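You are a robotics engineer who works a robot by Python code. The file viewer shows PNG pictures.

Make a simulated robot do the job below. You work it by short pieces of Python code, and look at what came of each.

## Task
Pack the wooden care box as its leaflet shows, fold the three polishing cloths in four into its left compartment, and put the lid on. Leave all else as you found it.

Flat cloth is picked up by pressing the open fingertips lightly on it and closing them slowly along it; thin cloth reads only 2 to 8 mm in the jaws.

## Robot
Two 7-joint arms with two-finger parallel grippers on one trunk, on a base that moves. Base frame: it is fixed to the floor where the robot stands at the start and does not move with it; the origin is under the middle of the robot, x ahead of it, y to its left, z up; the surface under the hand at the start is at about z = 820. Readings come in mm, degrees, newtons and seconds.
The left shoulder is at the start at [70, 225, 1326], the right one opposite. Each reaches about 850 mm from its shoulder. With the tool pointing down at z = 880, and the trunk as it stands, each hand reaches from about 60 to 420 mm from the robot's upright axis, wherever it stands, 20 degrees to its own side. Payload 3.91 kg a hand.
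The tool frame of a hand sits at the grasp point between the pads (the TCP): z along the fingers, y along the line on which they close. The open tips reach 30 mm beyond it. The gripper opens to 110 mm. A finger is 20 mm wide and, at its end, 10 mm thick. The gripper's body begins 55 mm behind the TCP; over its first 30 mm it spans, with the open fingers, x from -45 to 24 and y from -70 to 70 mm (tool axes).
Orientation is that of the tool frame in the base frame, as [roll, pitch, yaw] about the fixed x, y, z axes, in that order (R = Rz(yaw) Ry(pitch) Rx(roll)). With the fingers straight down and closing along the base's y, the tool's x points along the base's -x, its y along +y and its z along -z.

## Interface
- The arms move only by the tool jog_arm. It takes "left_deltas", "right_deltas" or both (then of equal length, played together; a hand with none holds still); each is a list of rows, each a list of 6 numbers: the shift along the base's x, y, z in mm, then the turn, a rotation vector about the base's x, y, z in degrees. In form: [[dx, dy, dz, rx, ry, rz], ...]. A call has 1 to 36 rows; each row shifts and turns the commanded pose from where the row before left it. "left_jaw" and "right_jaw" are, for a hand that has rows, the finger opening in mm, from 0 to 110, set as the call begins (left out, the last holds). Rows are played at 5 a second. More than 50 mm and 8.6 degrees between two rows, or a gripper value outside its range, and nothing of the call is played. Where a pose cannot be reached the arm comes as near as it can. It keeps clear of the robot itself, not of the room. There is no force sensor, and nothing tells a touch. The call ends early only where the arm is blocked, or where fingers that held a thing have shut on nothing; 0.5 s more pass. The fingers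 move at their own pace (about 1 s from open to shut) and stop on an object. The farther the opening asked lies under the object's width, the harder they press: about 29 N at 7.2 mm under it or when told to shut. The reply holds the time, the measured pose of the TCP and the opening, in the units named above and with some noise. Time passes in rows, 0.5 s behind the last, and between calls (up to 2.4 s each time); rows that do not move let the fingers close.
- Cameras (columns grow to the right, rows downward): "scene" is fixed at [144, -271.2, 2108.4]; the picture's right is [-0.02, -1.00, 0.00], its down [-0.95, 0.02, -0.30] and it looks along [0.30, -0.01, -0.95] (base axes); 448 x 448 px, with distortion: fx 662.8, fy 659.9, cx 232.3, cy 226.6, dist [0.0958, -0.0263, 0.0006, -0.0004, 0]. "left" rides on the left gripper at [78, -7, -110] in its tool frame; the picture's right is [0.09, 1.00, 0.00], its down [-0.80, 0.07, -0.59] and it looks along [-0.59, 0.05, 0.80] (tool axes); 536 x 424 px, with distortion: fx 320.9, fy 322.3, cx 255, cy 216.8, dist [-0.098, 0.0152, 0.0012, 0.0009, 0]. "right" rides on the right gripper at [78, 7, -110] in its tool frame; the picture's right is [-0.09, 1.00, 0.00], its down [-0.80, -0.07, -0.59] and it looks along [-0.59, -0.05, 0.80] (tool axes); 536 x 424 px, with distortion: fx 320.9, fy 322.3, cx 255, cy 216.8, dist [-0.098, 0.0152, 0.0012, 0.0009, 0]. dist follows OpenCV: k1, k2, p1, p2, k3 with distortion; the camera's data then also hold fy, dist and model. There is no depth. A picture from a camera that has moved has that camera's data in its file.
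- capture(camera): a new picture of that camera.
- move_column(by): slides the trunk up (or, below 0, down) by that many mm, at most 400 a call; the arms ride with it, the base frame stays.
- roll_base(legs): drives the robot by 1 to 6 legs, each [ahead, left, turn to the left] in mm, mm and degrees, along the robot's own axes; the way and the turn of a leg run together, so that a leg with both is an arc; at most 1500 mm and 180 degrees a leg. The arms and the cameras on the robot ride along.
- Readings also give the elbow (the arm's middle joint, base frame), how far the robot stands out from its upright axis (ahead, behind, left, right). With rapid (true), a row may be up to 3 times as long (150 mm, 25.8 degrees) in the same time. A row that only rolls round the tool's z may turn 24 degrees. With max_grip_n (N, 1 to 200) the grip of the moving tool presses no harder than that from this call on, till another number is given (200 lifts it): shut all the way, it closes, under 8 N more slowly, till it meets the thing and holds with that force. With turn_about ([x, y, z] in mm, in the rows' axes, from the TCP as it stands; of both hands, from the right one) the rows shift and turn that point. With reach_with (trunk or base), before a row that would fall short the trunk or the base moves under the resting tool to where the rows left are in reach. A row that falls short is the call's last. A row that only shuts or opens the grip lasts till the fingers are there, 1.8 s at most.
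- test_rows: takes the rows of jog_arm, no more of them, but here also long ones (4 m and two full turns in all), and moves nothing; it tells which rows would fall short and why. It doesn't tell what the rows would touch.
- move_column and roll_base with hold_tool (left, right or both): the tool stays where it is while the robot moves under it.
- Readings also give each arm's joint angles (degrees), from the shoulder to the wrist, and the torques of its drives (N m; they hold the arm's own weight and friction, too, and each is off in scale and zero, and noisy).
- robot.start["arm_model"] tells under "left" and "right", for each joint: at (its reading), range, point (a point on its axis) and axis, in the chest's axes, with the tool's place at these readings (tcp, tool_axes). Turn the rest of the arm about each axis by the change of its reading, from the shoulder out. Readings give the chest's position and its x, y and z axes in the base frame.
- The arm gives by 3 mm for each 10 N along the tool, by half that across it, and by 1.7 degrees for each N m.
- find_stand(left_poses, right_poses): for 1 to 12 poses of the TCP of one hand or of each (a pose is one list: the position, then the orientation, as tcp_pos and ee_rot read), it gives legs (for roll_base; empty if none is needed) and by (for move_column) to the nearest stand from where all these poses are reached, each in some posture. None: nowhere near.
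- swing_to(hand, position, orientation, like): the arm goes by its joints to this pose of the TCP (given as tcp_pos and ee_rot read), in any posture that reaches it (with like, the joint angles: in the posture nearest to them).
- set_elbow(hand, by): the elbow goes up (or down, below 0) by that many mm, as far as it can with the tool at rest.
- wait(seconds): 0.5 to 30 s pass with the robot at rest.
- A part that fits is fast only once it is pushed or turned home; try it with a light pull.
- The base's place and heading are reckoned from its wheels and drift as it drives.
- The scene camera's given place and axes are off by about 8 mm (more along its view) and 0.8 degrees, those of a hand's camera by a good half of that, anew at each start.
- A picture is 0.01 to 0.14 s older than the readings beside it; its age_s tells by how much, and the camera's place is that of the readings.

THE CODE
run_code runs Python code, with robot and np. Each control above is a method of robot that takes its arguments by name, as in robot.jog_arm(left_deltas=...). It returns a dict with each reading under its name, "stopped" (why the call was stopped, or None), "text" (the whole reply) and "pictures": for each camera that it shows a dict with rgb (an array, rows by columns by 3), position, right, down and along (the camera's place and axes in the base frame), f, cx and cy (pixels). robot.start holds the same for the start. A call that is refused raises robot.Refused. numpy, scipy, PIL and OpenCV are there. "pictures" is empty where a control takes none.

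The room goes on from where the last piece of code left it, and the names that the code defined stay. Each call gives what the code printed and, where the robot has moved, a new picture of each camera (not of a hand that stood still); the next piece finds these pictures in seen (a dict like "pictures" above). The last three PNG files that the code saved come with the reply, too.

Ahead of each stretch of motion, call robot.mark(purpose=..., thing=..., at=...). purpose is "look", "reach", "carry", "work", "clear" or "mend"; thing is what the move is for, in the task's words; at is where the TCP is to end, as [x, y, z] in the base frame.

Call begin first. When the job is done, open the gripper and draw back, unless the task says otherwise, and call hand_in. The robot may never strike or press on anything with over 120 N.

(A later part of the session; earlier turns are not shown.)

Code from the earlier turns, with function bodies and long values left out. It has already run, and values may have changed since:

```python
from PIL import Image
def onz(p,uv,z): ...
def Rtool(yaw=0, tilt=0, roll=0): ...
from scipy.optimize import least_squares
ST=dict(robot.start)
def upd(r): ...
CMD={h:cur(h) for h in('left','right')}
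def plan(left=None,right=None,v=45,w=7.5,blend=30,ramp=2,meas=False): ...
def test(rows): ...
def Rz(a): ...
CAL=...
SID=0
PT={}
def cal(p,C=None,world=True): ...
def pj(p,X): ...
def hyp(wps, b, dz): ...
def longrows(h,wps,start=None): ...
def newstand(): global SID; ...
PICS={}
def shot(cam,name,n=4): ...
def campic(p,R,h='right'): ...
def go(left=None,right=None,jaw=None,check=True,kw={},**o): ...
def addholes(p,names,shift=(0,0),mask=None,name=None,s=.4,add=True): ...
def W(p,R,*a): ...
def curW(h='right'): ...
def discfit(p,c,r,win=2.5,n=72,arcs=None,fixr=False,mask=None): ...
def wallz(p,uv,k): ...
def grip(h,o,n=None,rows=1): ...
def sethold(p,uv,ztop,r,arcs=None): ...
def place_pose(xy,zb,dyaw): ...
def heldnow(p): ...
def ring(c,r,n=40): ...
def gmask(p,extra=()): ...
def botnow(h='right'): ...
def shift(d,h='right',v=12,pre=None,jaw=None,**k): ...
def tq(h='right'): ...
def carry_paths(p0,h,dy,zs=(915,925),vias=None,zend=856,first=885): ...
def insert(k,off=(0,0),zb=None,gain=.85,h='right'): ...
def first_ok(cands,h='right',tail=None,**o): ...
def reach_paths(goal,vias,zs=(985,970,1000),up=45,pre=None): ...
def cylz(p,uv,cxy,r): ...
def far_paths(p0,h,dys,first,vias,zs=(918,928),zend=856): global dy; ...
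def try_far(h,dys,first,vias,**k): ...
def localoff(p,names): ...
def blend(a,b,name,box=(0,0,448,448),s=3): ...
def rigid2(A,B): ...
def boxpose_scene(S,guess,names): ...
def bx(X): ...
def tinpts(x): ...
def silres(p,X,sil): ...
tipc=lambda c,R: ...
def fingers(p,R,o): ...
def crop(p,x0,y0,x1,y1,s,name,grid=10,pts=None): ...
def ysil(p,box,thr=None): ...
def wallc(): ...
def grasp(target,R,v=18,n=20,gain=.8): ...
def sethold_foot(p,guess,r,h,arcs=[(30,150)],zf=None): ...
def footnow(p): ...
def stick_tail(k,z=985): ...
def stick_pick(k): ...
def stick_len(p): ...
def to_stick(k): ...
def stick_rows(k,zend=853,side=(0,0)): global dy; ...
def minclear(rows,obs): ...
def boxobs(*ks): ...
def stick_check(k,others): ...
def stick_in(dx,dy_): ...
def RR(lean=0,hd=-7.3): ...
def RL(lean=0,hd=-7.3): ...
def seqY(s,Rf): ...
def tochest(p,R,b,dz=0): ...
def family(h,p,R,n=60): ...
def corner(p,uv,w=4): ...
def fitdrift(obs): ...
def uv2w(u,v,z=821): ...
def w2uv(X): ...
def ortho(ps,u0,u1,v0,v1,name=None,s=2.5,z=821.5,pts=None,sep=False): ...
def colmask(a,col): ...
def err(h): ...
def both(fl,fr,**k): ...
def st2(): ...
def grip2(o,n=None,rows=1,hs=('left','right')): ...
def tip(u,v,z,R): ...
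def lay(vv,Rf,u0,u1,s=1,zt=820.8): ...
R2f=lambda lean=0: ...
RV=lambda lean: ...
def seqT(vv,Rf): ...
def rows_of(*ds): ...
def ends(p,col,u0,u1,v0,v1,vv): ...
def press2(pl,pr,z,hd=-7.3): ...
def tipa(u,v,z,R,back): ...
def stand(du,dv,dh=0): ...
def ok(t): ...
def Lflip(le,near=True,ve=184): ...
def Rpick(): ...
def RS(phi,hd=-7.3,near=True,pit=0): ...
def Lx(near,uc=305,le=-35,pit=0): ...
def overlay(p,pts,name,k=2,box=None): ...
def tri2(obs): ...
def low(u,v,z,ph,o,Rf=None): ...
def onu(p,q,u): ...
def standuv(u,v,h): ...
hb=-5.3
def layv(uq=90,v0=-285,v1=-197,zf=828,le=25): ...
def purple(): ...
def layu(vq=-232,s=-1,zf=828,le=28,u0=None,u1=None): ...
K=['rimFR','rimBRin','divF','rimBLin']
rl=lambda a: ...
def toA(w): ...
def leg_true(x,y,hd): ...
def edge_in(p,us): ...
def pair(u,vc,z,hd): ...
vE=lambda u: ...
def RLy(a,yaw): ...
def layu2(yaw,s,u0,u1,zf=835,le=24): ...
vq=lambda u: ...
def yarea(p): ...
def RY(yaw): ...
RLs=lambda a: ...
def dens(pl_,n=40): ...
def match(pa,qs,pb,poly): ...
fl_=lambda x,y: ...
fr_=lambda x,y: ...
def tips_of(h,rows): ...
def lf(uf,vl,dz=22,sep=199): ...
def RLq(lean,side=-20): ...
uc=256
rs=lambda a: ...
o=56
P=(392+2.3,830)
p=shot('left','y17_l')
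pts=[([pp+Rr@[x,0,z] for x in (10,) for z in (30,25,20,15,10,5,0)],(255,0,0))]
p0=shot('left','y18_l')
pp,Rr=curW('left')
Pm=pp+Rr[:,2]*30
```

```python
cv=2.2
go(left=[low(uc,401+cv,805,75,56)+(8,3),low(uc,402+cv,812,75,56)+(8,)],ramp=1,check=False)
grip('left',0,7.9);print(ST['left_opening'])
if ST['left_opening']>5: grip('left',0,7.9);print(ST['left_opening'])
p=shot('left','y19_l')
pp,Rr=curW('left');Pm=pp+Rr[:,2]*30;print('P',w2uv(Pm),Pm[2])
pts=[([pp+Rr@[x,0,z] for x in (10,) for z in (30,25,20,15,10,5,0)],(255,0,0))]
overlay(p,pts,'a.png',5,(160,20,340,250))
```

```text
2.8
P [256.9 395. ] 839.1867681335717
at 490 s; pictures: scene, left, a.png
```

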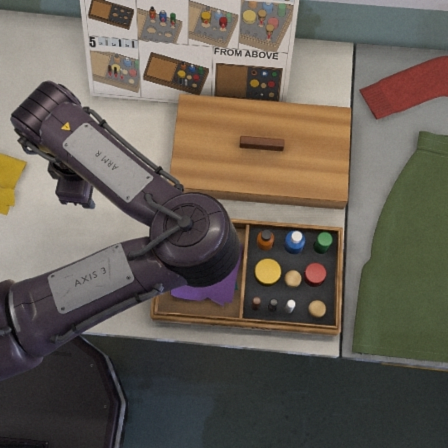

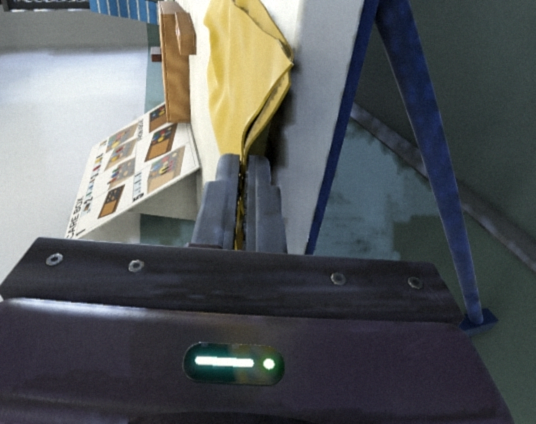

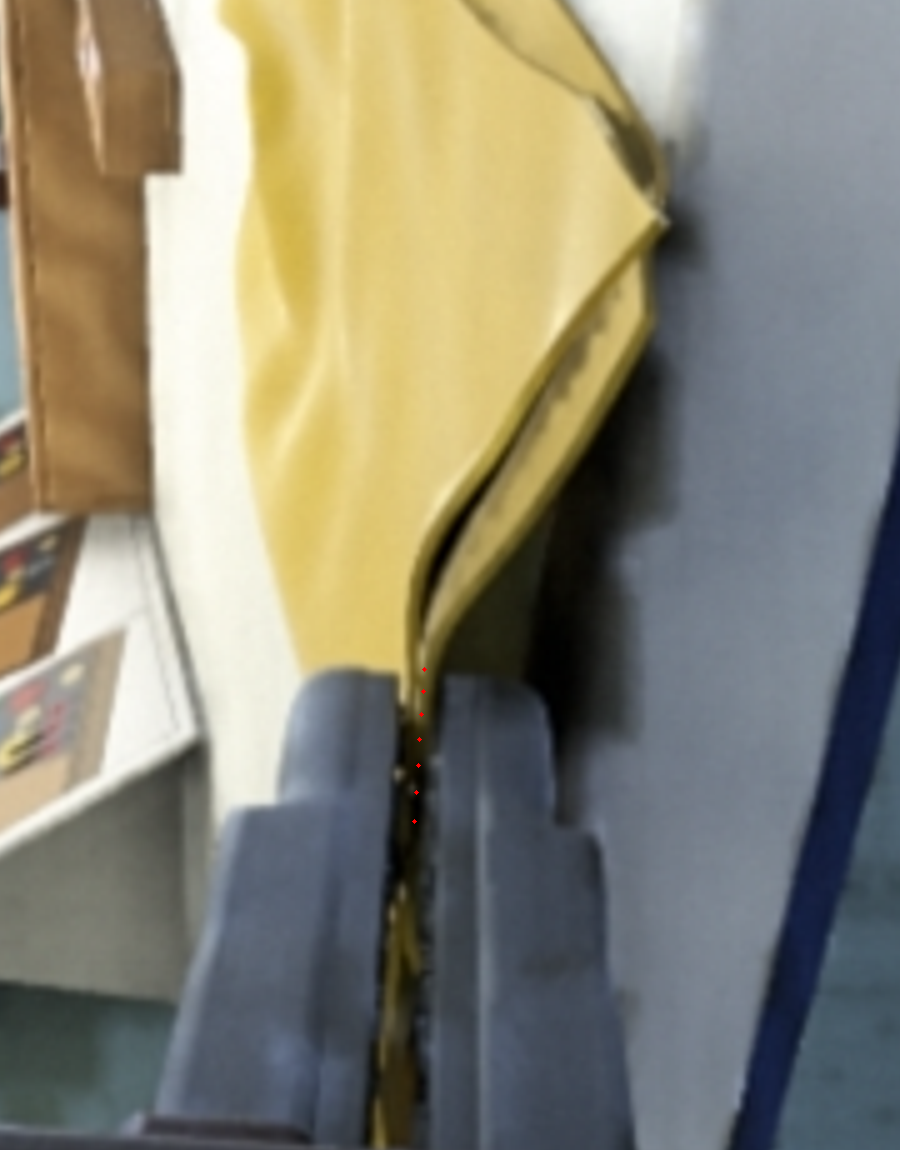

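```python
robot.mark(purpose='work',thing='yellow polishing cloth: second fold',at=np.round(uv2w(240,315,868)).tolist())
go(left=[tip(250,425,866,rs(60)),tip(240,496,918,rs(38))],v=16,w=6,blend=25,kw=dict(max_grip_n=20))
st2()
p=shot('left','y20_l');ortho([p],130,350,200,520,'o.png',s=3)
```

```text
left uv [239.5 512.9] z 942.6 err [ 0.8 -1.6  1. ] open 2.8 tq [12.18, 2.55, 7.78, 0.85, 0.43, 0.73]
right uv [170.4 -28.7] z 1038.3 err [ 0.6  1.2 -1.7] open 40.0 tq [11.4, -2.58, 6.25, -0.05, -0.12, 0.03]
at 493 s; pictures: scene, left, o.png
```

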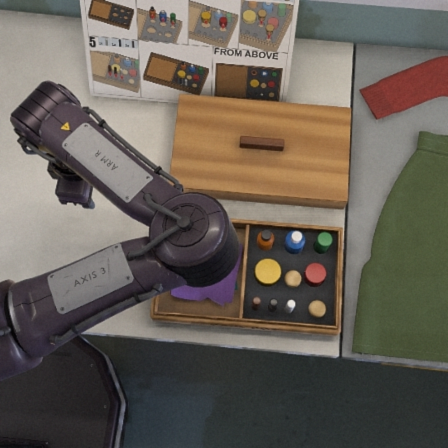

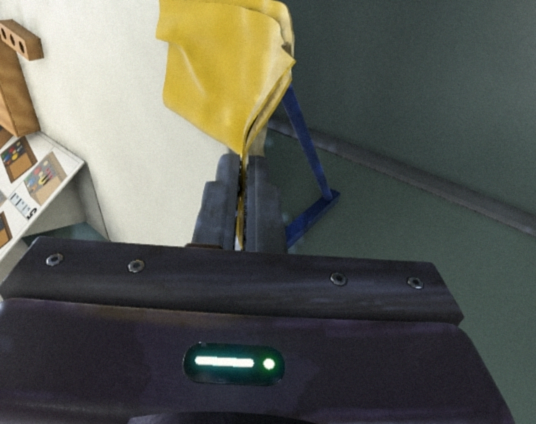

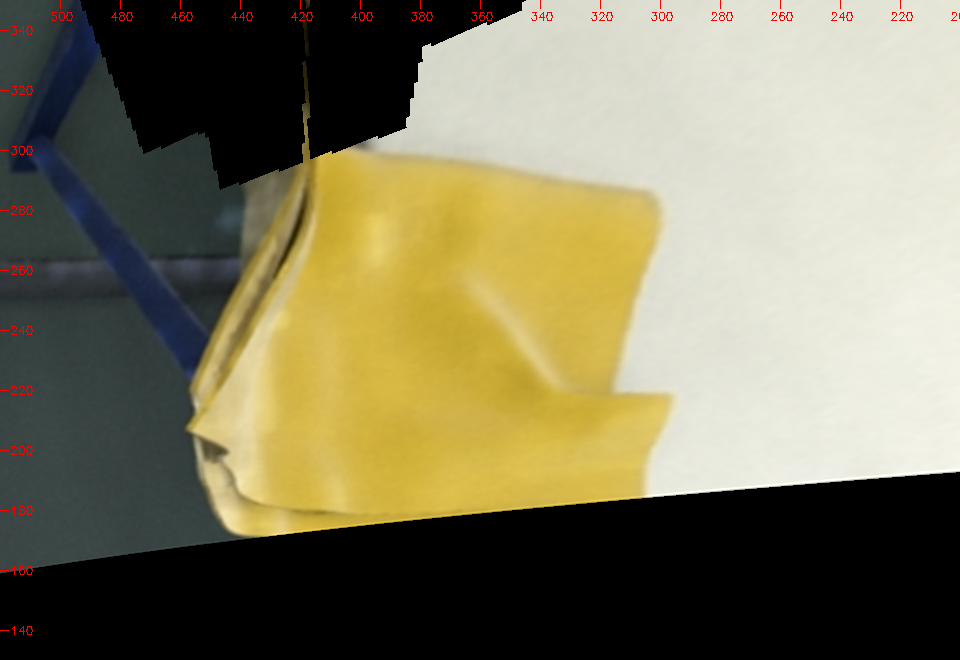

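```python
ry=lambda a,y:Rz(y)@rs(a)
go(left=[tip(242,461,932,ry(16,-3)),tip(240,425,925,ry(-2,-6)),tip(235,383,892,ry(-16,-8)),tip(231,352,864,ry(-24,-9)),tip(228,333,846,ry(-28,-9))+(12,)],v=16,w=5,blend=18)
st2()
p=shot('left','y21_l');ortho([p],130,350,200,520,'o.png',s=3)
```

```text
left uv [224.8 317.8] z 872.6 err [ 0.3 -1.6  0.1] open 2.8 tq [15.11, 0.31, 5.63, -0.02, -0.92, -0.05]
right uv [170.5 -30.1] z 1037.9 err [ 0.5 -0.2 -2.1] open 40.0 tq [11.47, -2.33, 6.13, -0.26, -0.12, 0.03]
at 498 s; pictures: scene, left, o.png
```

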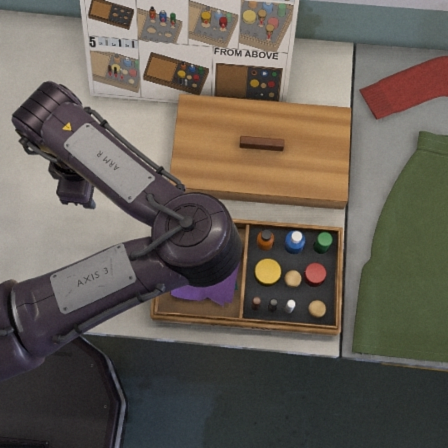

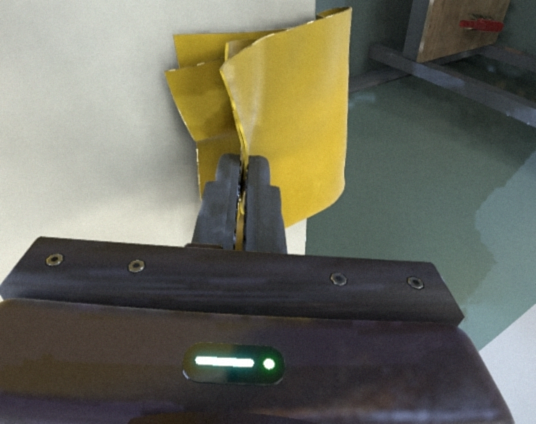

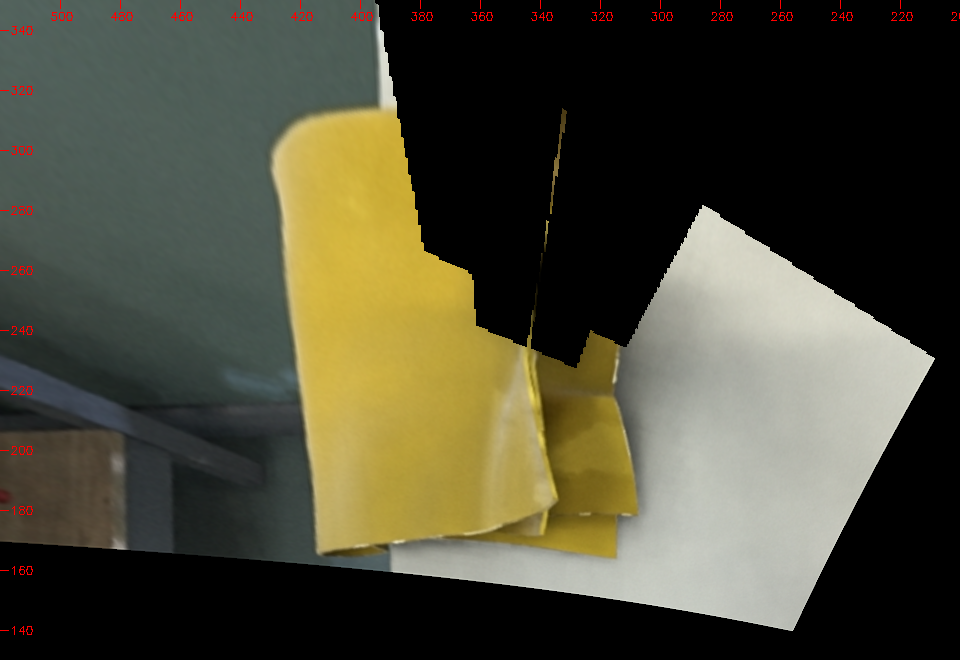

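```python
robot.mark(purpose='clear',thing='yellow polishing cloth',at=np.round(uv2w(226,300,908)).tolist())
go(left=[tip(228,330,844,ry(-29,-9))],v=5,ramp=1,jaw={'left':22},check=False)
go(left=[tip(226,309,854,ry(-24,-8))+(12,6),tip(228,304,886,ry(-12,-5))+(20,10)],w=5,ramp=1)
p1=shot('left','y22_l')
ug=238
robot.mark(purpose='reach',thing='yellow polishing cloth, folded: overhanging fold',at=np.round(uv2w(ug,470,850)).tolist())
o=70
go(left=[tip(234,395,908,rs(22)),tip(ug,452,872,rs(52)),low(ug,464,800,66,o)],jaw={'left':o},v=35,w=7)
st2()
p=shot('left','y23_l');ortho([p1],130,350,240,480,'o.png',s=2.5)
overlay(p,[([uv2w(u,vE(u),820.8) for u in range(120,380,10)],(255,0,0)),([uv2w(u,428,821) for u in range(178,305,10)],(0,0,255)),([uv2w(u,420,797) for u in range(178,305,10)],(0,255,255))],'a.png',4,(170,0,420,260))
```

```text
left uv [237.5 475.8] z 844.7 err [ 0.9 -1.5  0.5] open 70.2 tq [12.62, 6.18, 6.37, 1.15, 0.6, 0.73]
right uv [170.5 -28.9] z 1038.2 err [ 0.7  1.  -1.8] open 40.0 tq [11.36, -2.96, 6.17, -0.23, -0.12, 0.05]
at 505 s; pictures: scene, left, o.png, a.png
```

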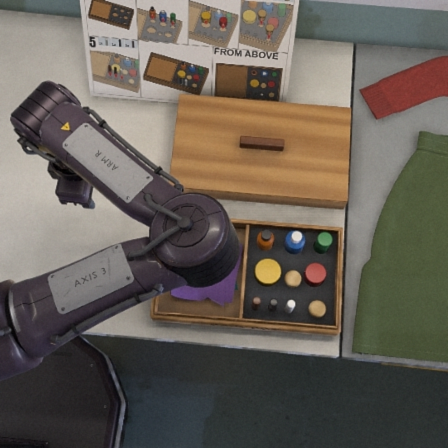

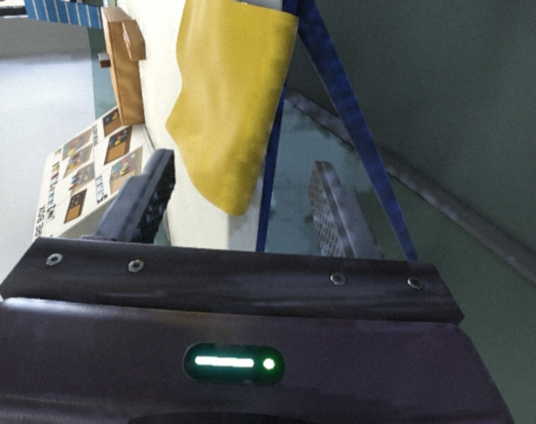

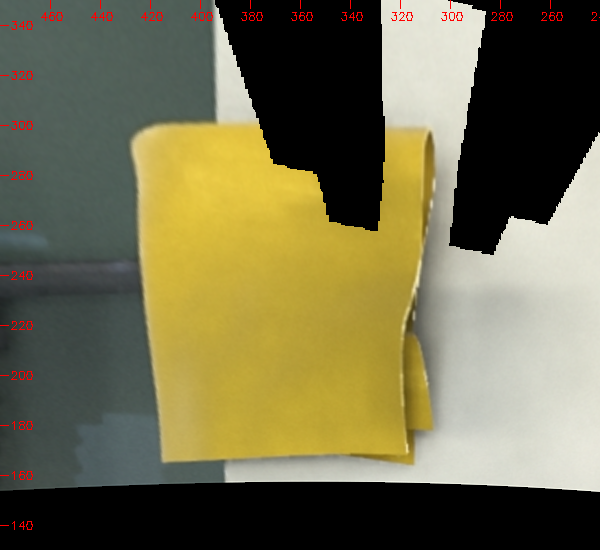

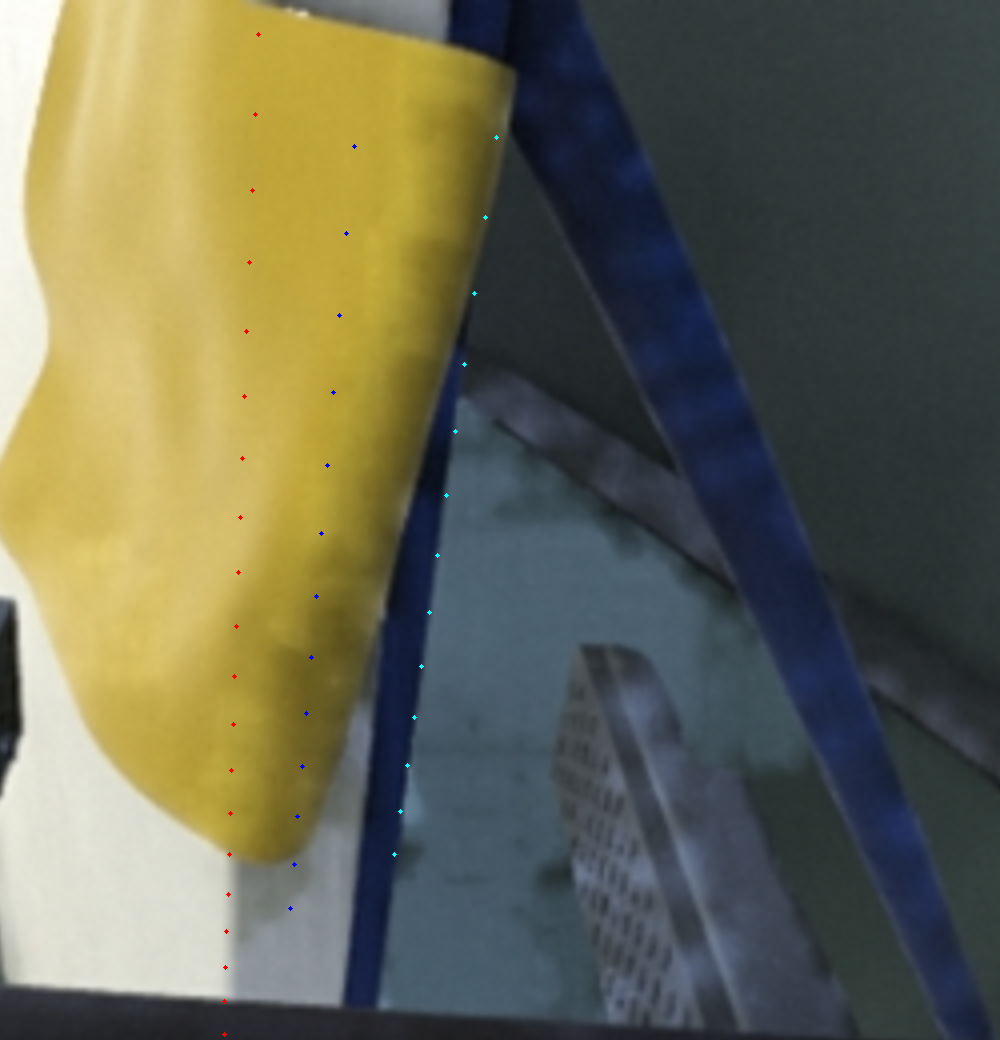

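```python
ug=232;cv=1.7
L=[low(ug,438+cv,788,73,o)+(20,8),low(ug,400.5+cv,787,75,o)+(14,4),low(ug,404.8+cv,798,75,o)+(10,)]
go(left=L,ramp=1,w=5)
pp,Rr=curW('left');Pm=pp+Rr[:,2]*30;cl=Rr[:,2]@(uv2w(ug,396.8,820.8)-Pm);print('P',w2uv(Pm),Pm[2],'clear',cl)
assert cl>0.8
grip('left',0,7.9);print(ST['left_opening'])
if ST['left_opening']>6: grip('left',0,7.9);print(ST['left_opening'])
p=shot('left','y24_l')
pts=[([pp+Rr@[x,0,z] for x in (10,) for z in (30,25,20,15,10,5,0)],(255,0,0))]
overlay(p,pts,'a.png',4,(150,0,400,260))
```

```text
P [232.7 396.5] 832.1361855062094 clear 2.561460750191954
10.6
10.6
at 511 s; pictures: scene, left, a.png
```

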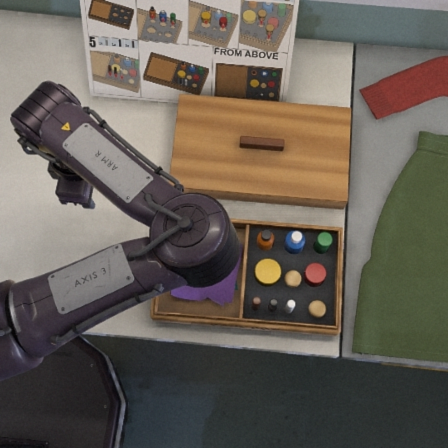

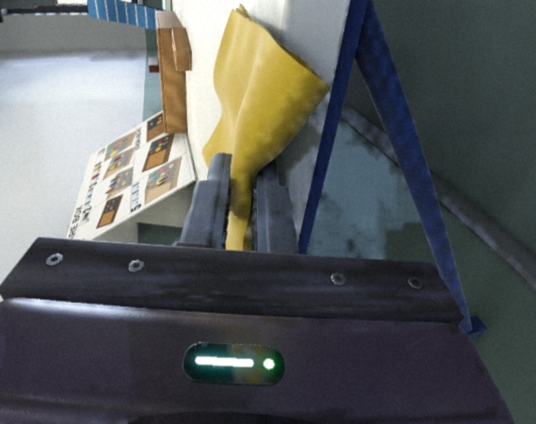

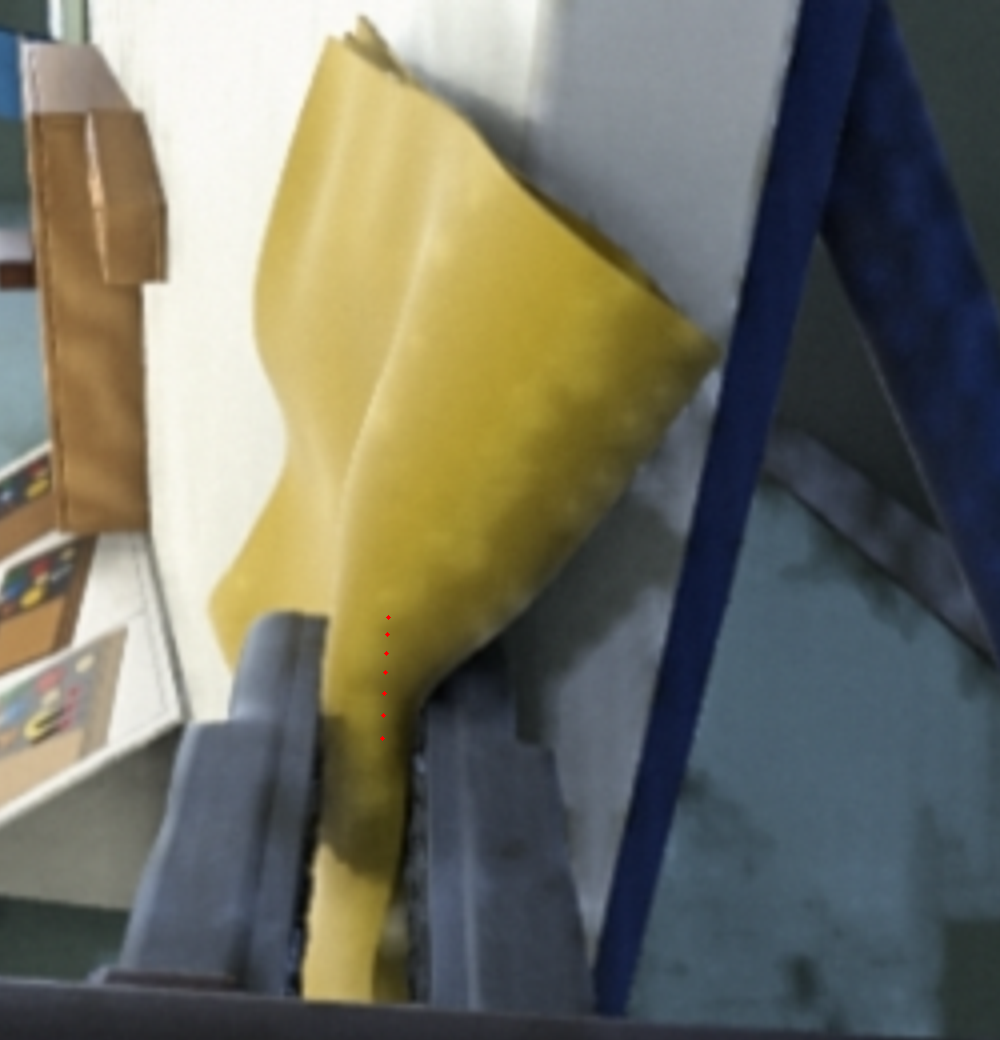

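```python
grip('left',0,20);print(ST['left_opening'])
if ST['left_opening']>6: grip('left',0,20);print(ST['left_opening'])
p=shot('left','y25_l')
overlay(p,pts,'a.png',4,(150,0,400,260))
```

```text
9.4
9.4
at 512 s; pictures: scene, a.png
```

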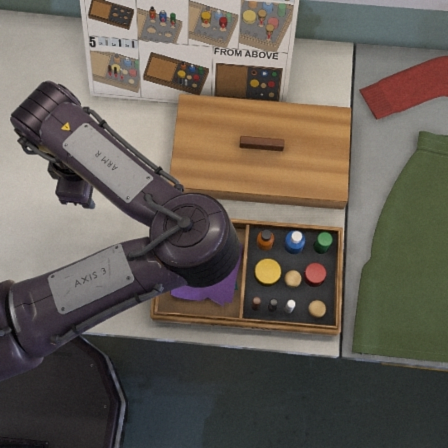

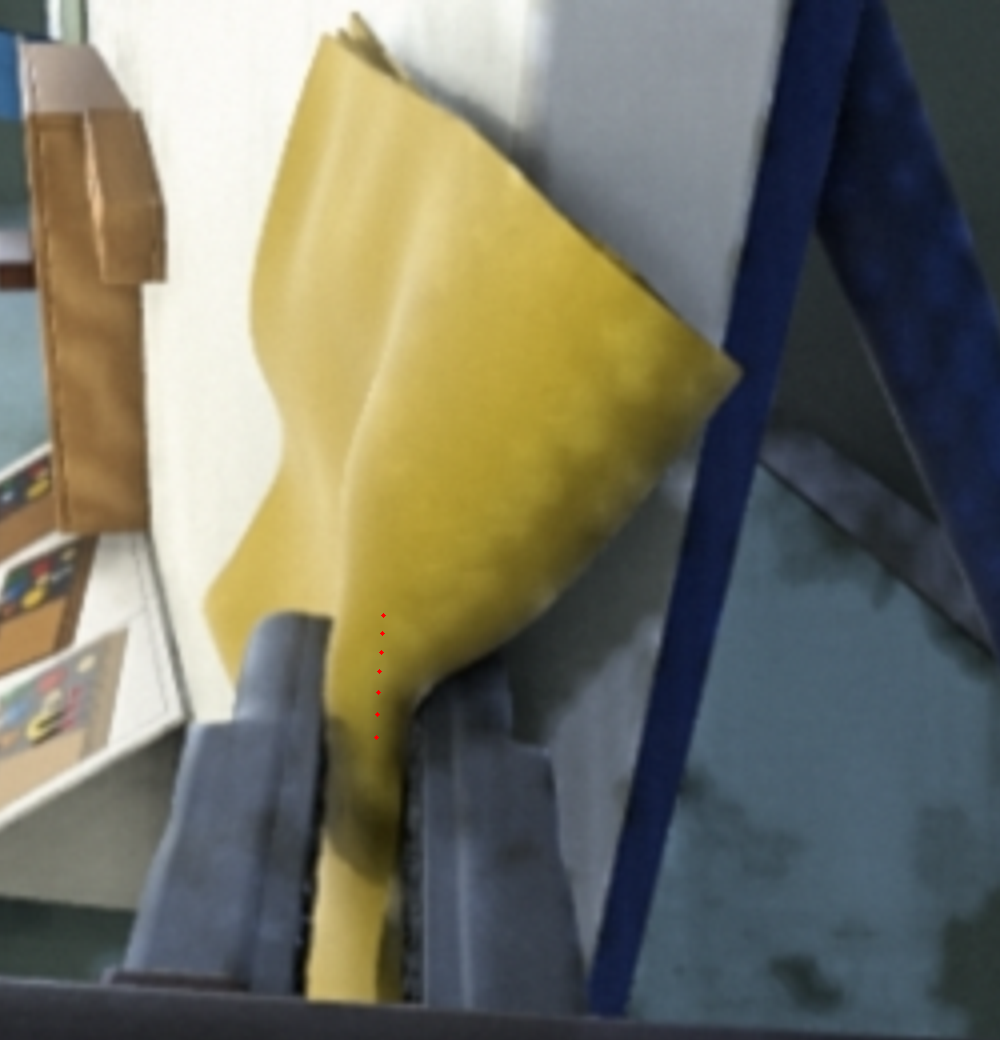

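```python
b0=np.array(ST['robot x, y, heading'])
Bt_r=standuv(-250,-120,-18)
def layy(le=45,u0=52,u1=136,vc=-230):
    return [tip(u0,vc,1000,rl(le)),tip(u0,vc,945,rl(le)),tip(u0+.35*(u1-u0),vc,918,rl(le)),tip(u0+.72*(u1-u0),vc,892,rl(le)),tip(u1,vc,874,rl(le))]
for le in (45,40):
    L=[tip(ug,385,885,rs(60)),tip(ug,365,945,rs(52)),tip(190,290,1000,Rz(-45)@rs(le))]+hyp(layy(le),Bt_r,0)
    print(le,robot.test_rows(left_deltas=longrows('left',L),right_deltas=longrows('right',[CMD['right']]*len(L)))['text'][:260])
```

```text
45 every row is in reach
40 every row is in reach
at 512 s; pictures: scene
```

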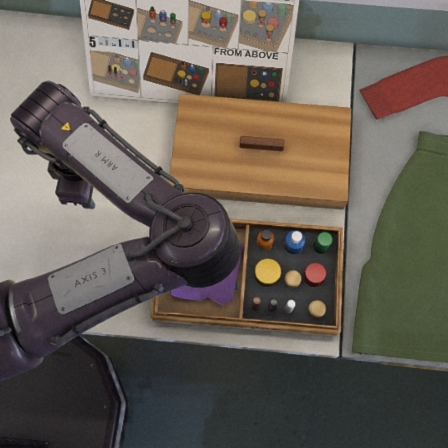

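```python
robot.mark(purpose='carry',thing='yellow polishing cloth, folded, to the left compartment',at=[525,-248,895])
go(left=[tip(ug,393,858,rs(70)),tip(ug,380,885,rs(62))],v=12,w=5,blend=15)
print(ST['left_opening'])
p1=shot('left','y26_l');Image.fromarray(p1['rgb'][:270,130:400]).resize((1080,1080),Image.BICUBIC).save('a.png')
```

```text
3.5
at 515 s; pictures: scene, left, a.png
```

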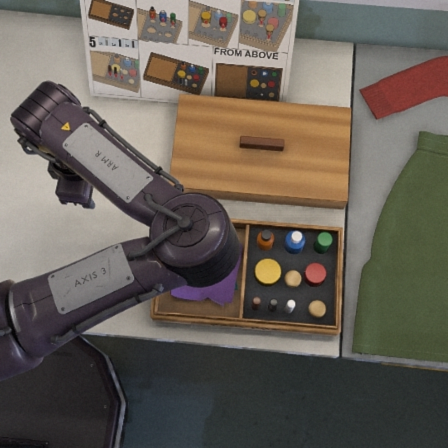

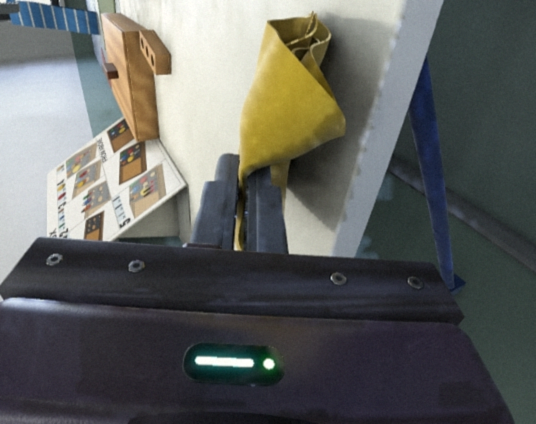

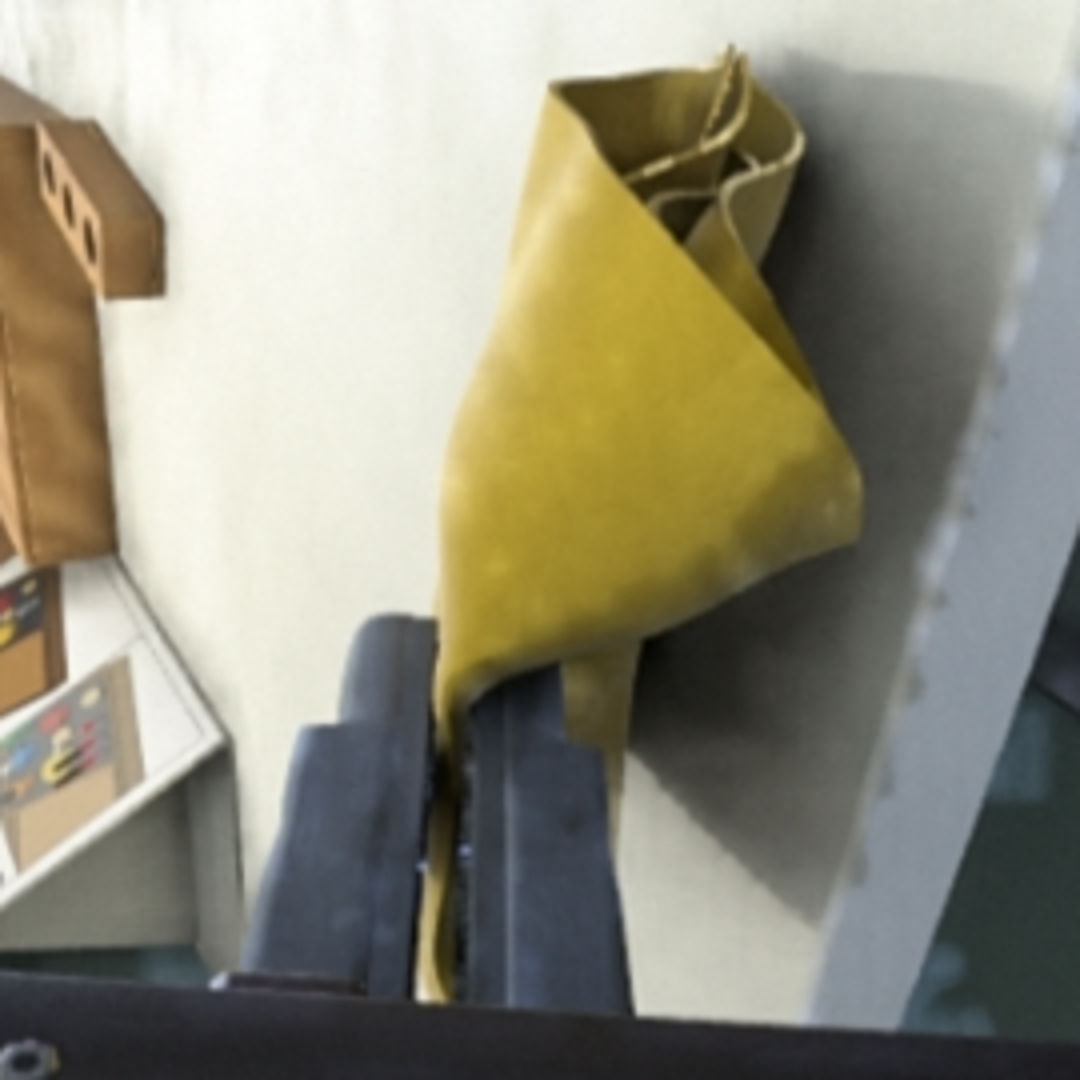

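```python
tgt=hyp([tip(70,-232,1000,RL(0,hb))],Bt_r,0)[0];print(w2uv(tgt[0]))
go(left=[tip(ug,368,912,rs(35))+(14,15),tip(ug-10,345,955,rs(10))+(20,25),tip(170,280,995,Rtool(-7.3-42,0,0))+(30,40),tgt+(30,)],w=7)
st2()
p1=shot('left','y27_l');Image.fromarray(p1['rgb'][:270,130:400]).resize((1080,1080),Image.BICUBIC).save('a.png')
```

```text
[106.4 185.4]
left uv [109.6 182.2] z 1030.9 err [-0.1 -2.   0.9] open 3.5 tq [12.62, 2.83, 7.09, -0.59, 0.01, 0.03]
right uv [170.5 -30.2] z 1037.9 err [ 0.5 -0.3 -2.1] open 40.0 tq [11.48, -2.67, 6.2, -0.22, -0.11, 0.07]
at 520 s; pictures: scene, left, a.png
```

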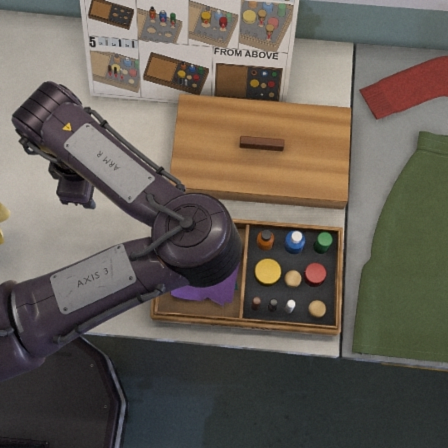

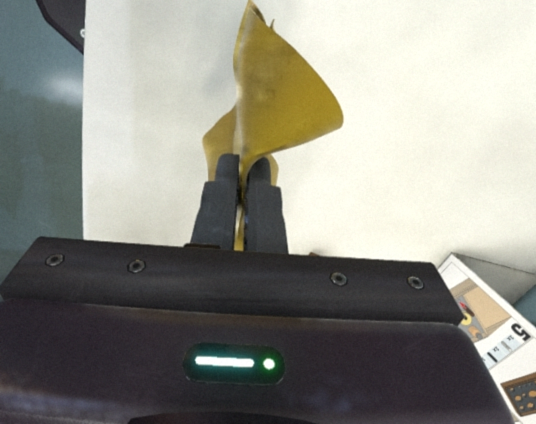

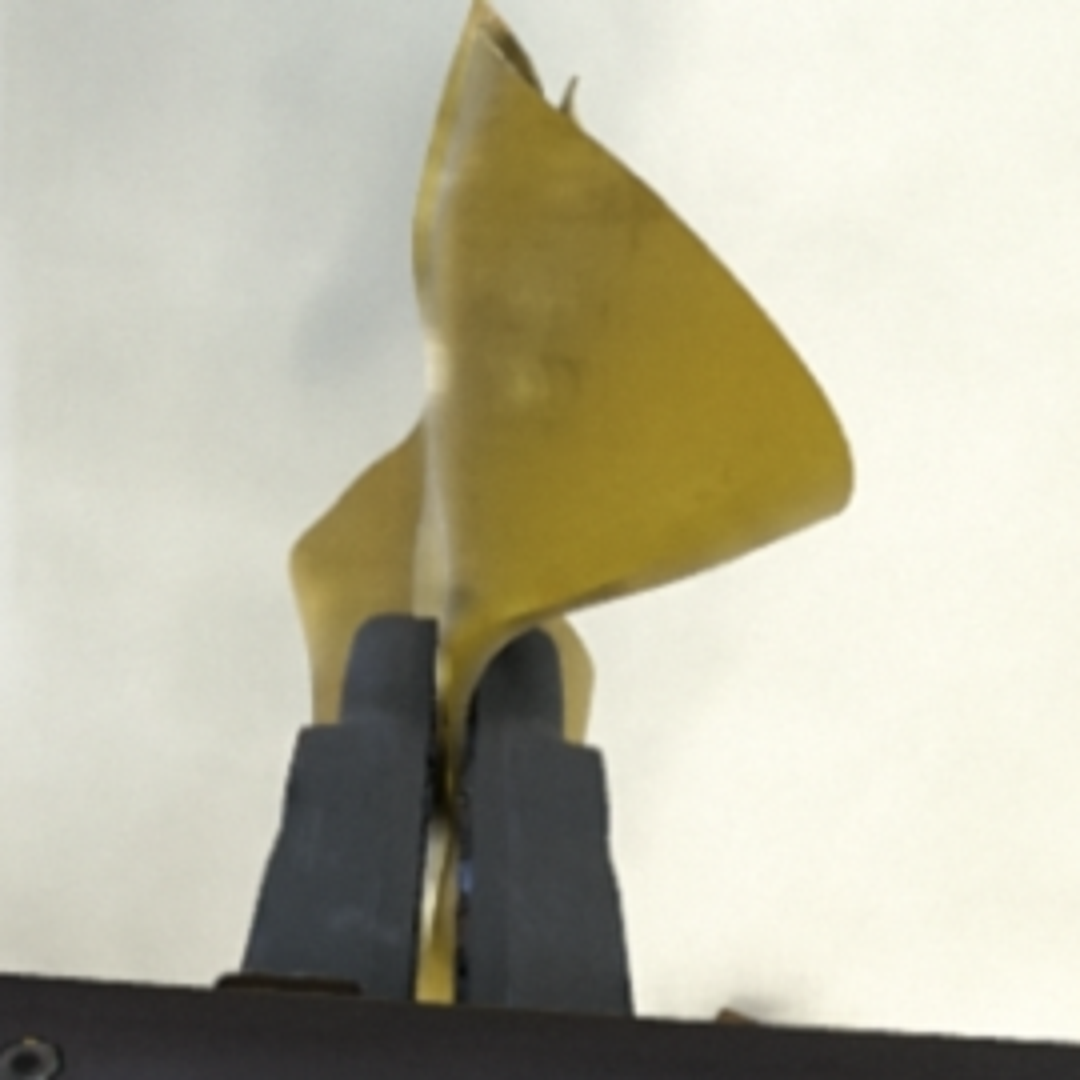

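```python
leg=leg_true(*Bt_r);print(leg)
r=upd(robot.roll_base(legs=[leg]));newstand();print(r['stopped'],ST['robot x, y, heading'],SID);CAL['d7']=CAL['d5'].copy()
ps=[shot('scene','z_s'),shot('left','z_l'),shot('right','z_r')]
pts=[([bx(PT[k]) for k in K],(0,0,255))]
overlay(ps[2],pts,'a.png',4,(90,0,390,260));overlay(ps[1],pts,'b.png',4,(90,0,390,260));overlay(ps[0],pts,'c.png',5,(140,200,360,345));st2()
```

```text
[4.2, -351.0, -11.5]
None [131.2, -92.4, -18.2] 7
left uv [  67.4 -228.7] z 1031.2 err [0. 0. 0.] open 3.5 tq [12.86, 1.64, 7.88, -1.11, -0.05, 0.21]
right uv [  83.6 -449.5] z 1038.5 err [0. 0. 0.] open 40.0 tq [11.48, -2.05, 5.78, -0.66, -0.08, -0.06]
at 523 s; pictures: scene, right, left, a.png, b.png, c.png
```

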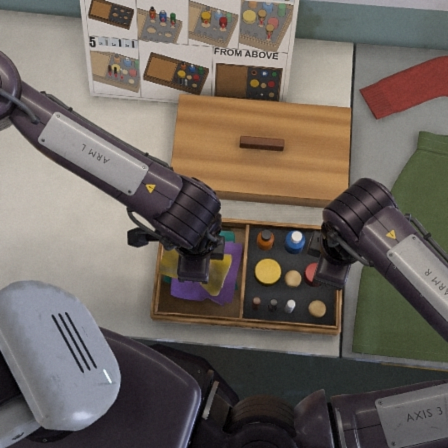

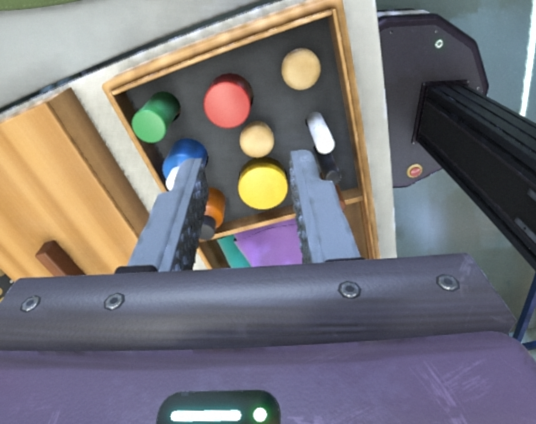

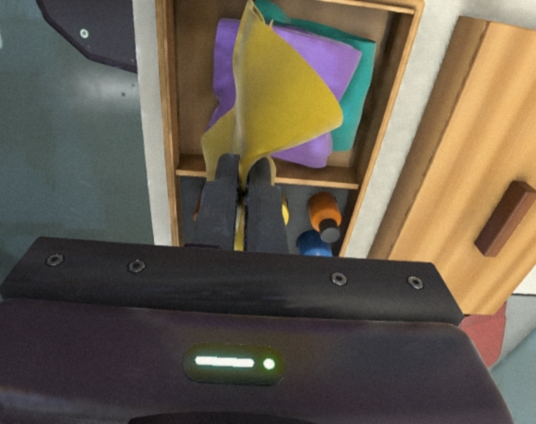

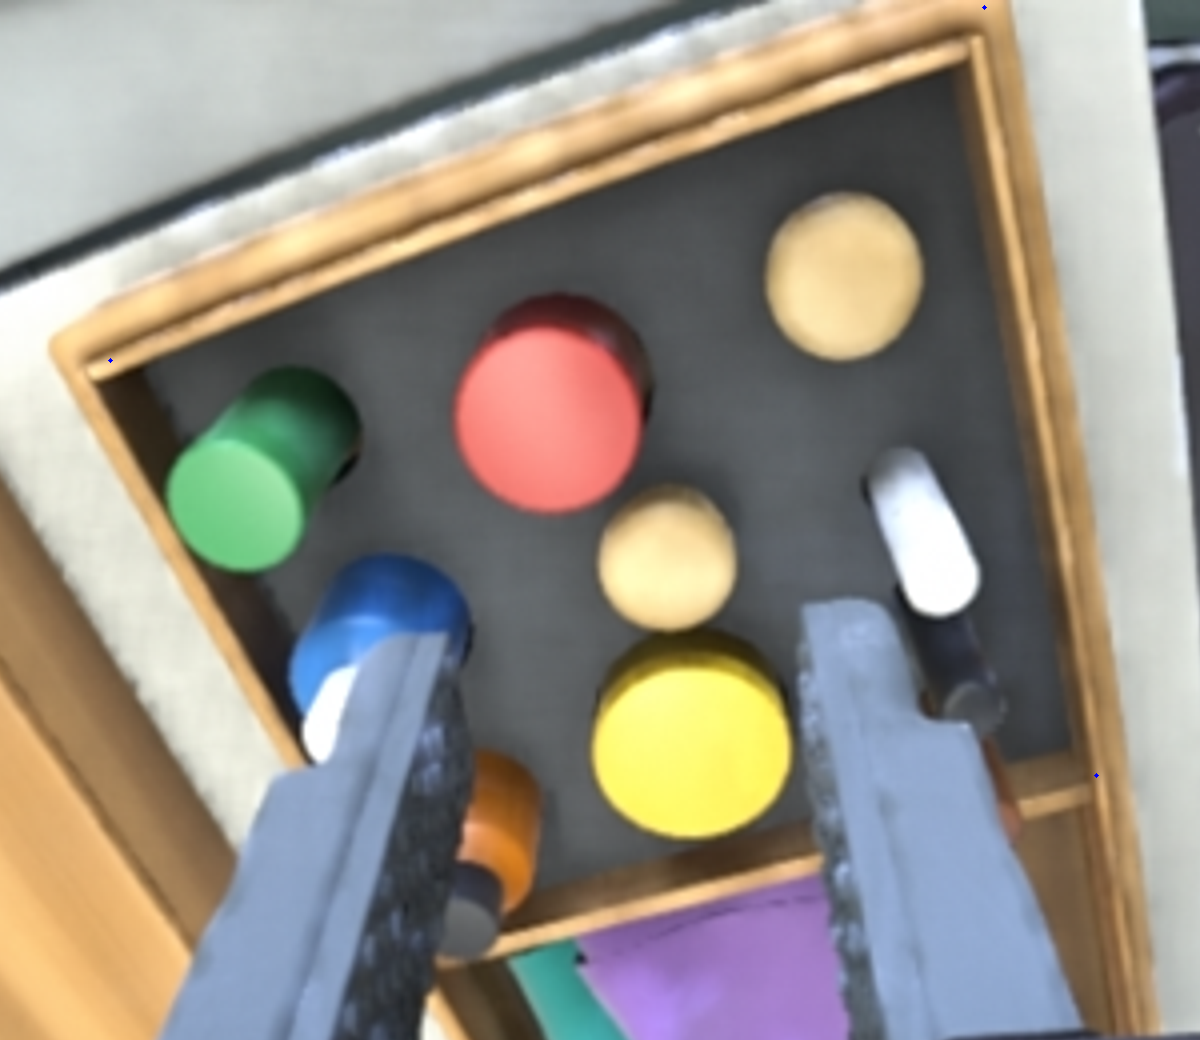

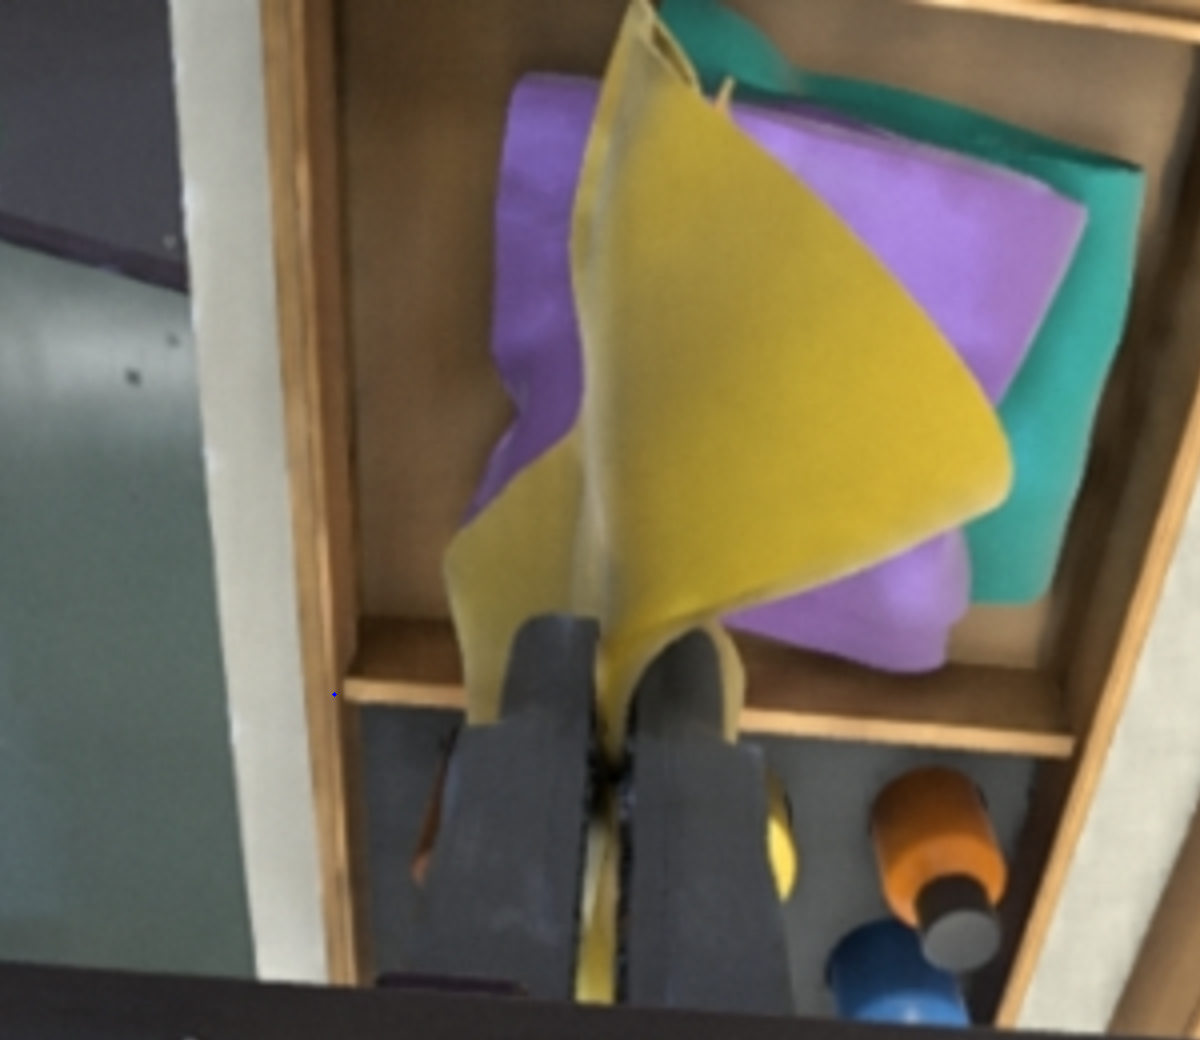

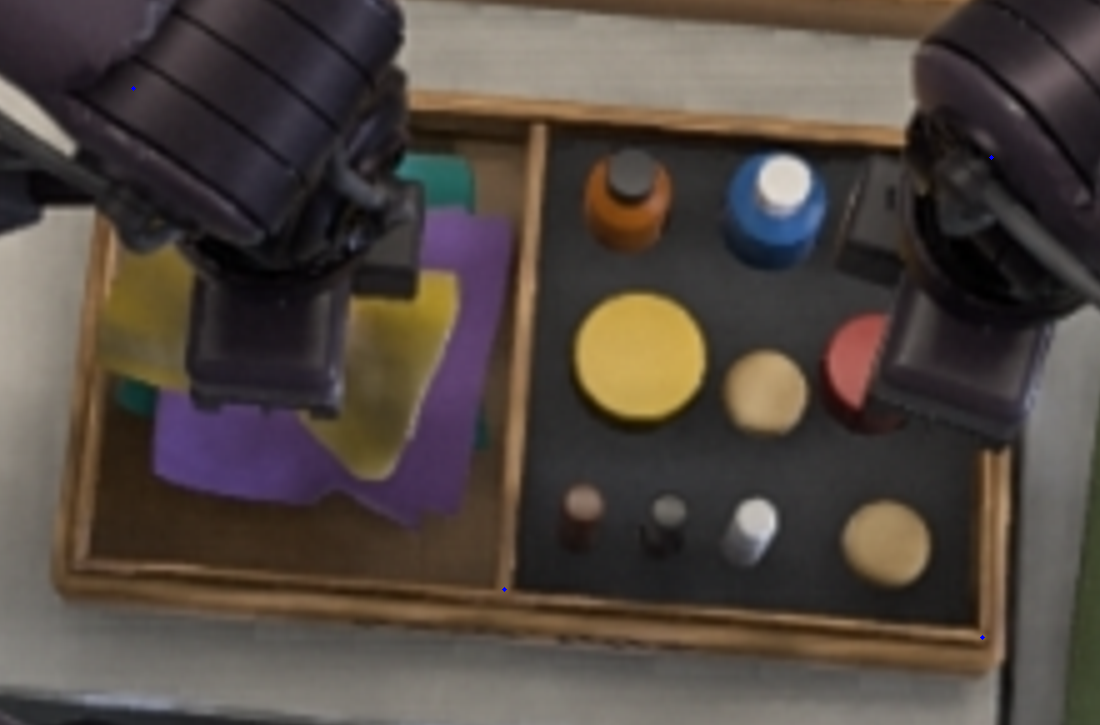

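```python
fitdrift([(ps[2],(90+96/4-.5,382/4-.5),bx(PT['rimBRin'])),(ps[2],(90+1090/4-.5,793/4-.5),bx(PT['divF'])),(ps[1],(90+345/4-.5,688/4-.5),bx(PT['divF']))])
c=cal(ps[0]);print('hand',w2uv(curW('left')[0]),'cloth',[np.round(w2uv(onz(c,(140+x/5,200+y/5),z))).tolist() for x,y,z in ((100,360,915),(375,478,915),(457,275,1010))])
q3s,q3l=PICS['q3_s'],PICS['q3_l']
print('purple back left',tri2([(q3l,(283,84)),(ps[1],(90+1087/4,207/4))]),'front left',tri2([(q3l,(131,53)),(ps[1],(90+518/4,76/4))]),'teal back left',tri2([(q3l,(303,72)),(ps[1],(90+1143/4,168/4))]))
vq=lambda u:-246+7*(u+5)/187
L=[tip(140,vq(140),995,rl(0))+(30,20),tip(160,vq(160),962,rl(0))+(18,8),tip(134,vq(134),934,rl(-8))+(14,15),tip(88,vq(88),896,rl(-18))+(14,15),tip(46,vq(46),868,rl(-28))+(12,)]
rows=plan(L);print(test(rows))
```

```text
drift [1.54, 5.02, -0.43] res [1.0, -1.2, -0.5, 2.2, -0.5, -1.0]
hand [  64.7 -232.2] cloth [[58.0, -158.0], [25.0, -264.0], [80.0, -287.0]]
purple back left (array([-2891672.9,  2686019.1, 15025424.7]), array([ 47.1, -13.6, -47.2,  15.1])) front left (array([ 3284859.7,  2004703.3, 13814575.7]), array([ 53.3, -16. , -52.2,  17.4])) teal back left (array([-3236549.3,  1961451.1, 13832021.7]), array([ 44.3, -12.4, -44.5,  13.7]))
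every row is in reach
at 523 s; pictures: scene
```

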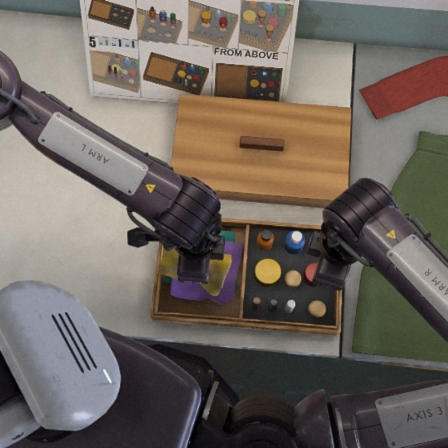

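```python
def tri3(obs,X0):
    r=least_squares(lambda X:np.concatenate([pj(cal(p),X[None])[0]-np.array(q) for p,q in obs]),np.array(X0,float))
    return np.round(np.r_[w2uv(r.x),r.x[2]],1),np.round(r.fun,1)
X0=uv2w(100,-230,850.)
print('purple back left',tri3([(q3l,(283,84)),(ps[1],(90+1087/4,207/4))],X0),'front left',tri3([(q3l,(131,53)),(ps[1],(90+518/4,76/4))],X0),'teal back left',tri3([(q3l,(303,72)),(ps[1],(90+1143/4,168/4))],X0))
print('purple back right',tri3([(ps[0],(140+510/5,200+218/5)),(ps[1],(90+940/4,665/4))],X0))
```

```text
purple back left (array([ 155. , -184.7,  857.3]), array([ 0.2,  0.6, -0.2, -0.6])) front left (array([  34.2, -176.7,  851.2]), array([-0.2, -0.5,  0.2,  0.6])) teal back left (array([ 170.2, -176.9,  841.1]), array([ 0.2,  0.5, -0.2, -0.6]))
purple back right (array([ 153.5, -302.6,  843.6]), array([ 0.1, -1.2, -0.6, -0.2]))
at 523 s; pictures: none, as the robot has not moved
```

```python
L=[tip(145,vq(145),992,rl(0))+(30,20),tip(163,vq(163),955,rl(0))+(18,8),tip(134,vq(134),930,rl(-8))+(14,15),tip(86,vq(86),896,rl(-18))+(14,15),tip(44,vq(44),870,rl(-28))+(12,)]
go(left=L)
st2()
ps=[shot('scene','z2_s'),shot('left','z2_l')]
Image.fromarray(ps[1]['rgb']).resize((1072,848),Image.BICUBIC).save('a.png')
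Image.fromarray(ps[0]['rgb']).crop((140,180,360,345)).resize((1100,825),Image.BICUBIC).save('b.png')
```

```text
left hand would fall short: row 19 (row 19: the arm would meet the robot's body; short by 3.0 mm and 1.0 degrees; another posture of the arm reaches the last pose; with reach_with the robot looks for a place from which the rows are in reach)
Traceback (most recent call last):
  File "code216", line 2, in <module>
    go(left=L)
    ~~^^^^^^^^
  File "code19", line 6, in go
    if 'every row' not in t: print(t);raise RuntimeError('not in reach')
                                      ^^^^^^^^^^^^^^^^^^^^^^^^^^^^^^^^^^
RuntimeError: not in reach
at 523 s; pictures: scene
```

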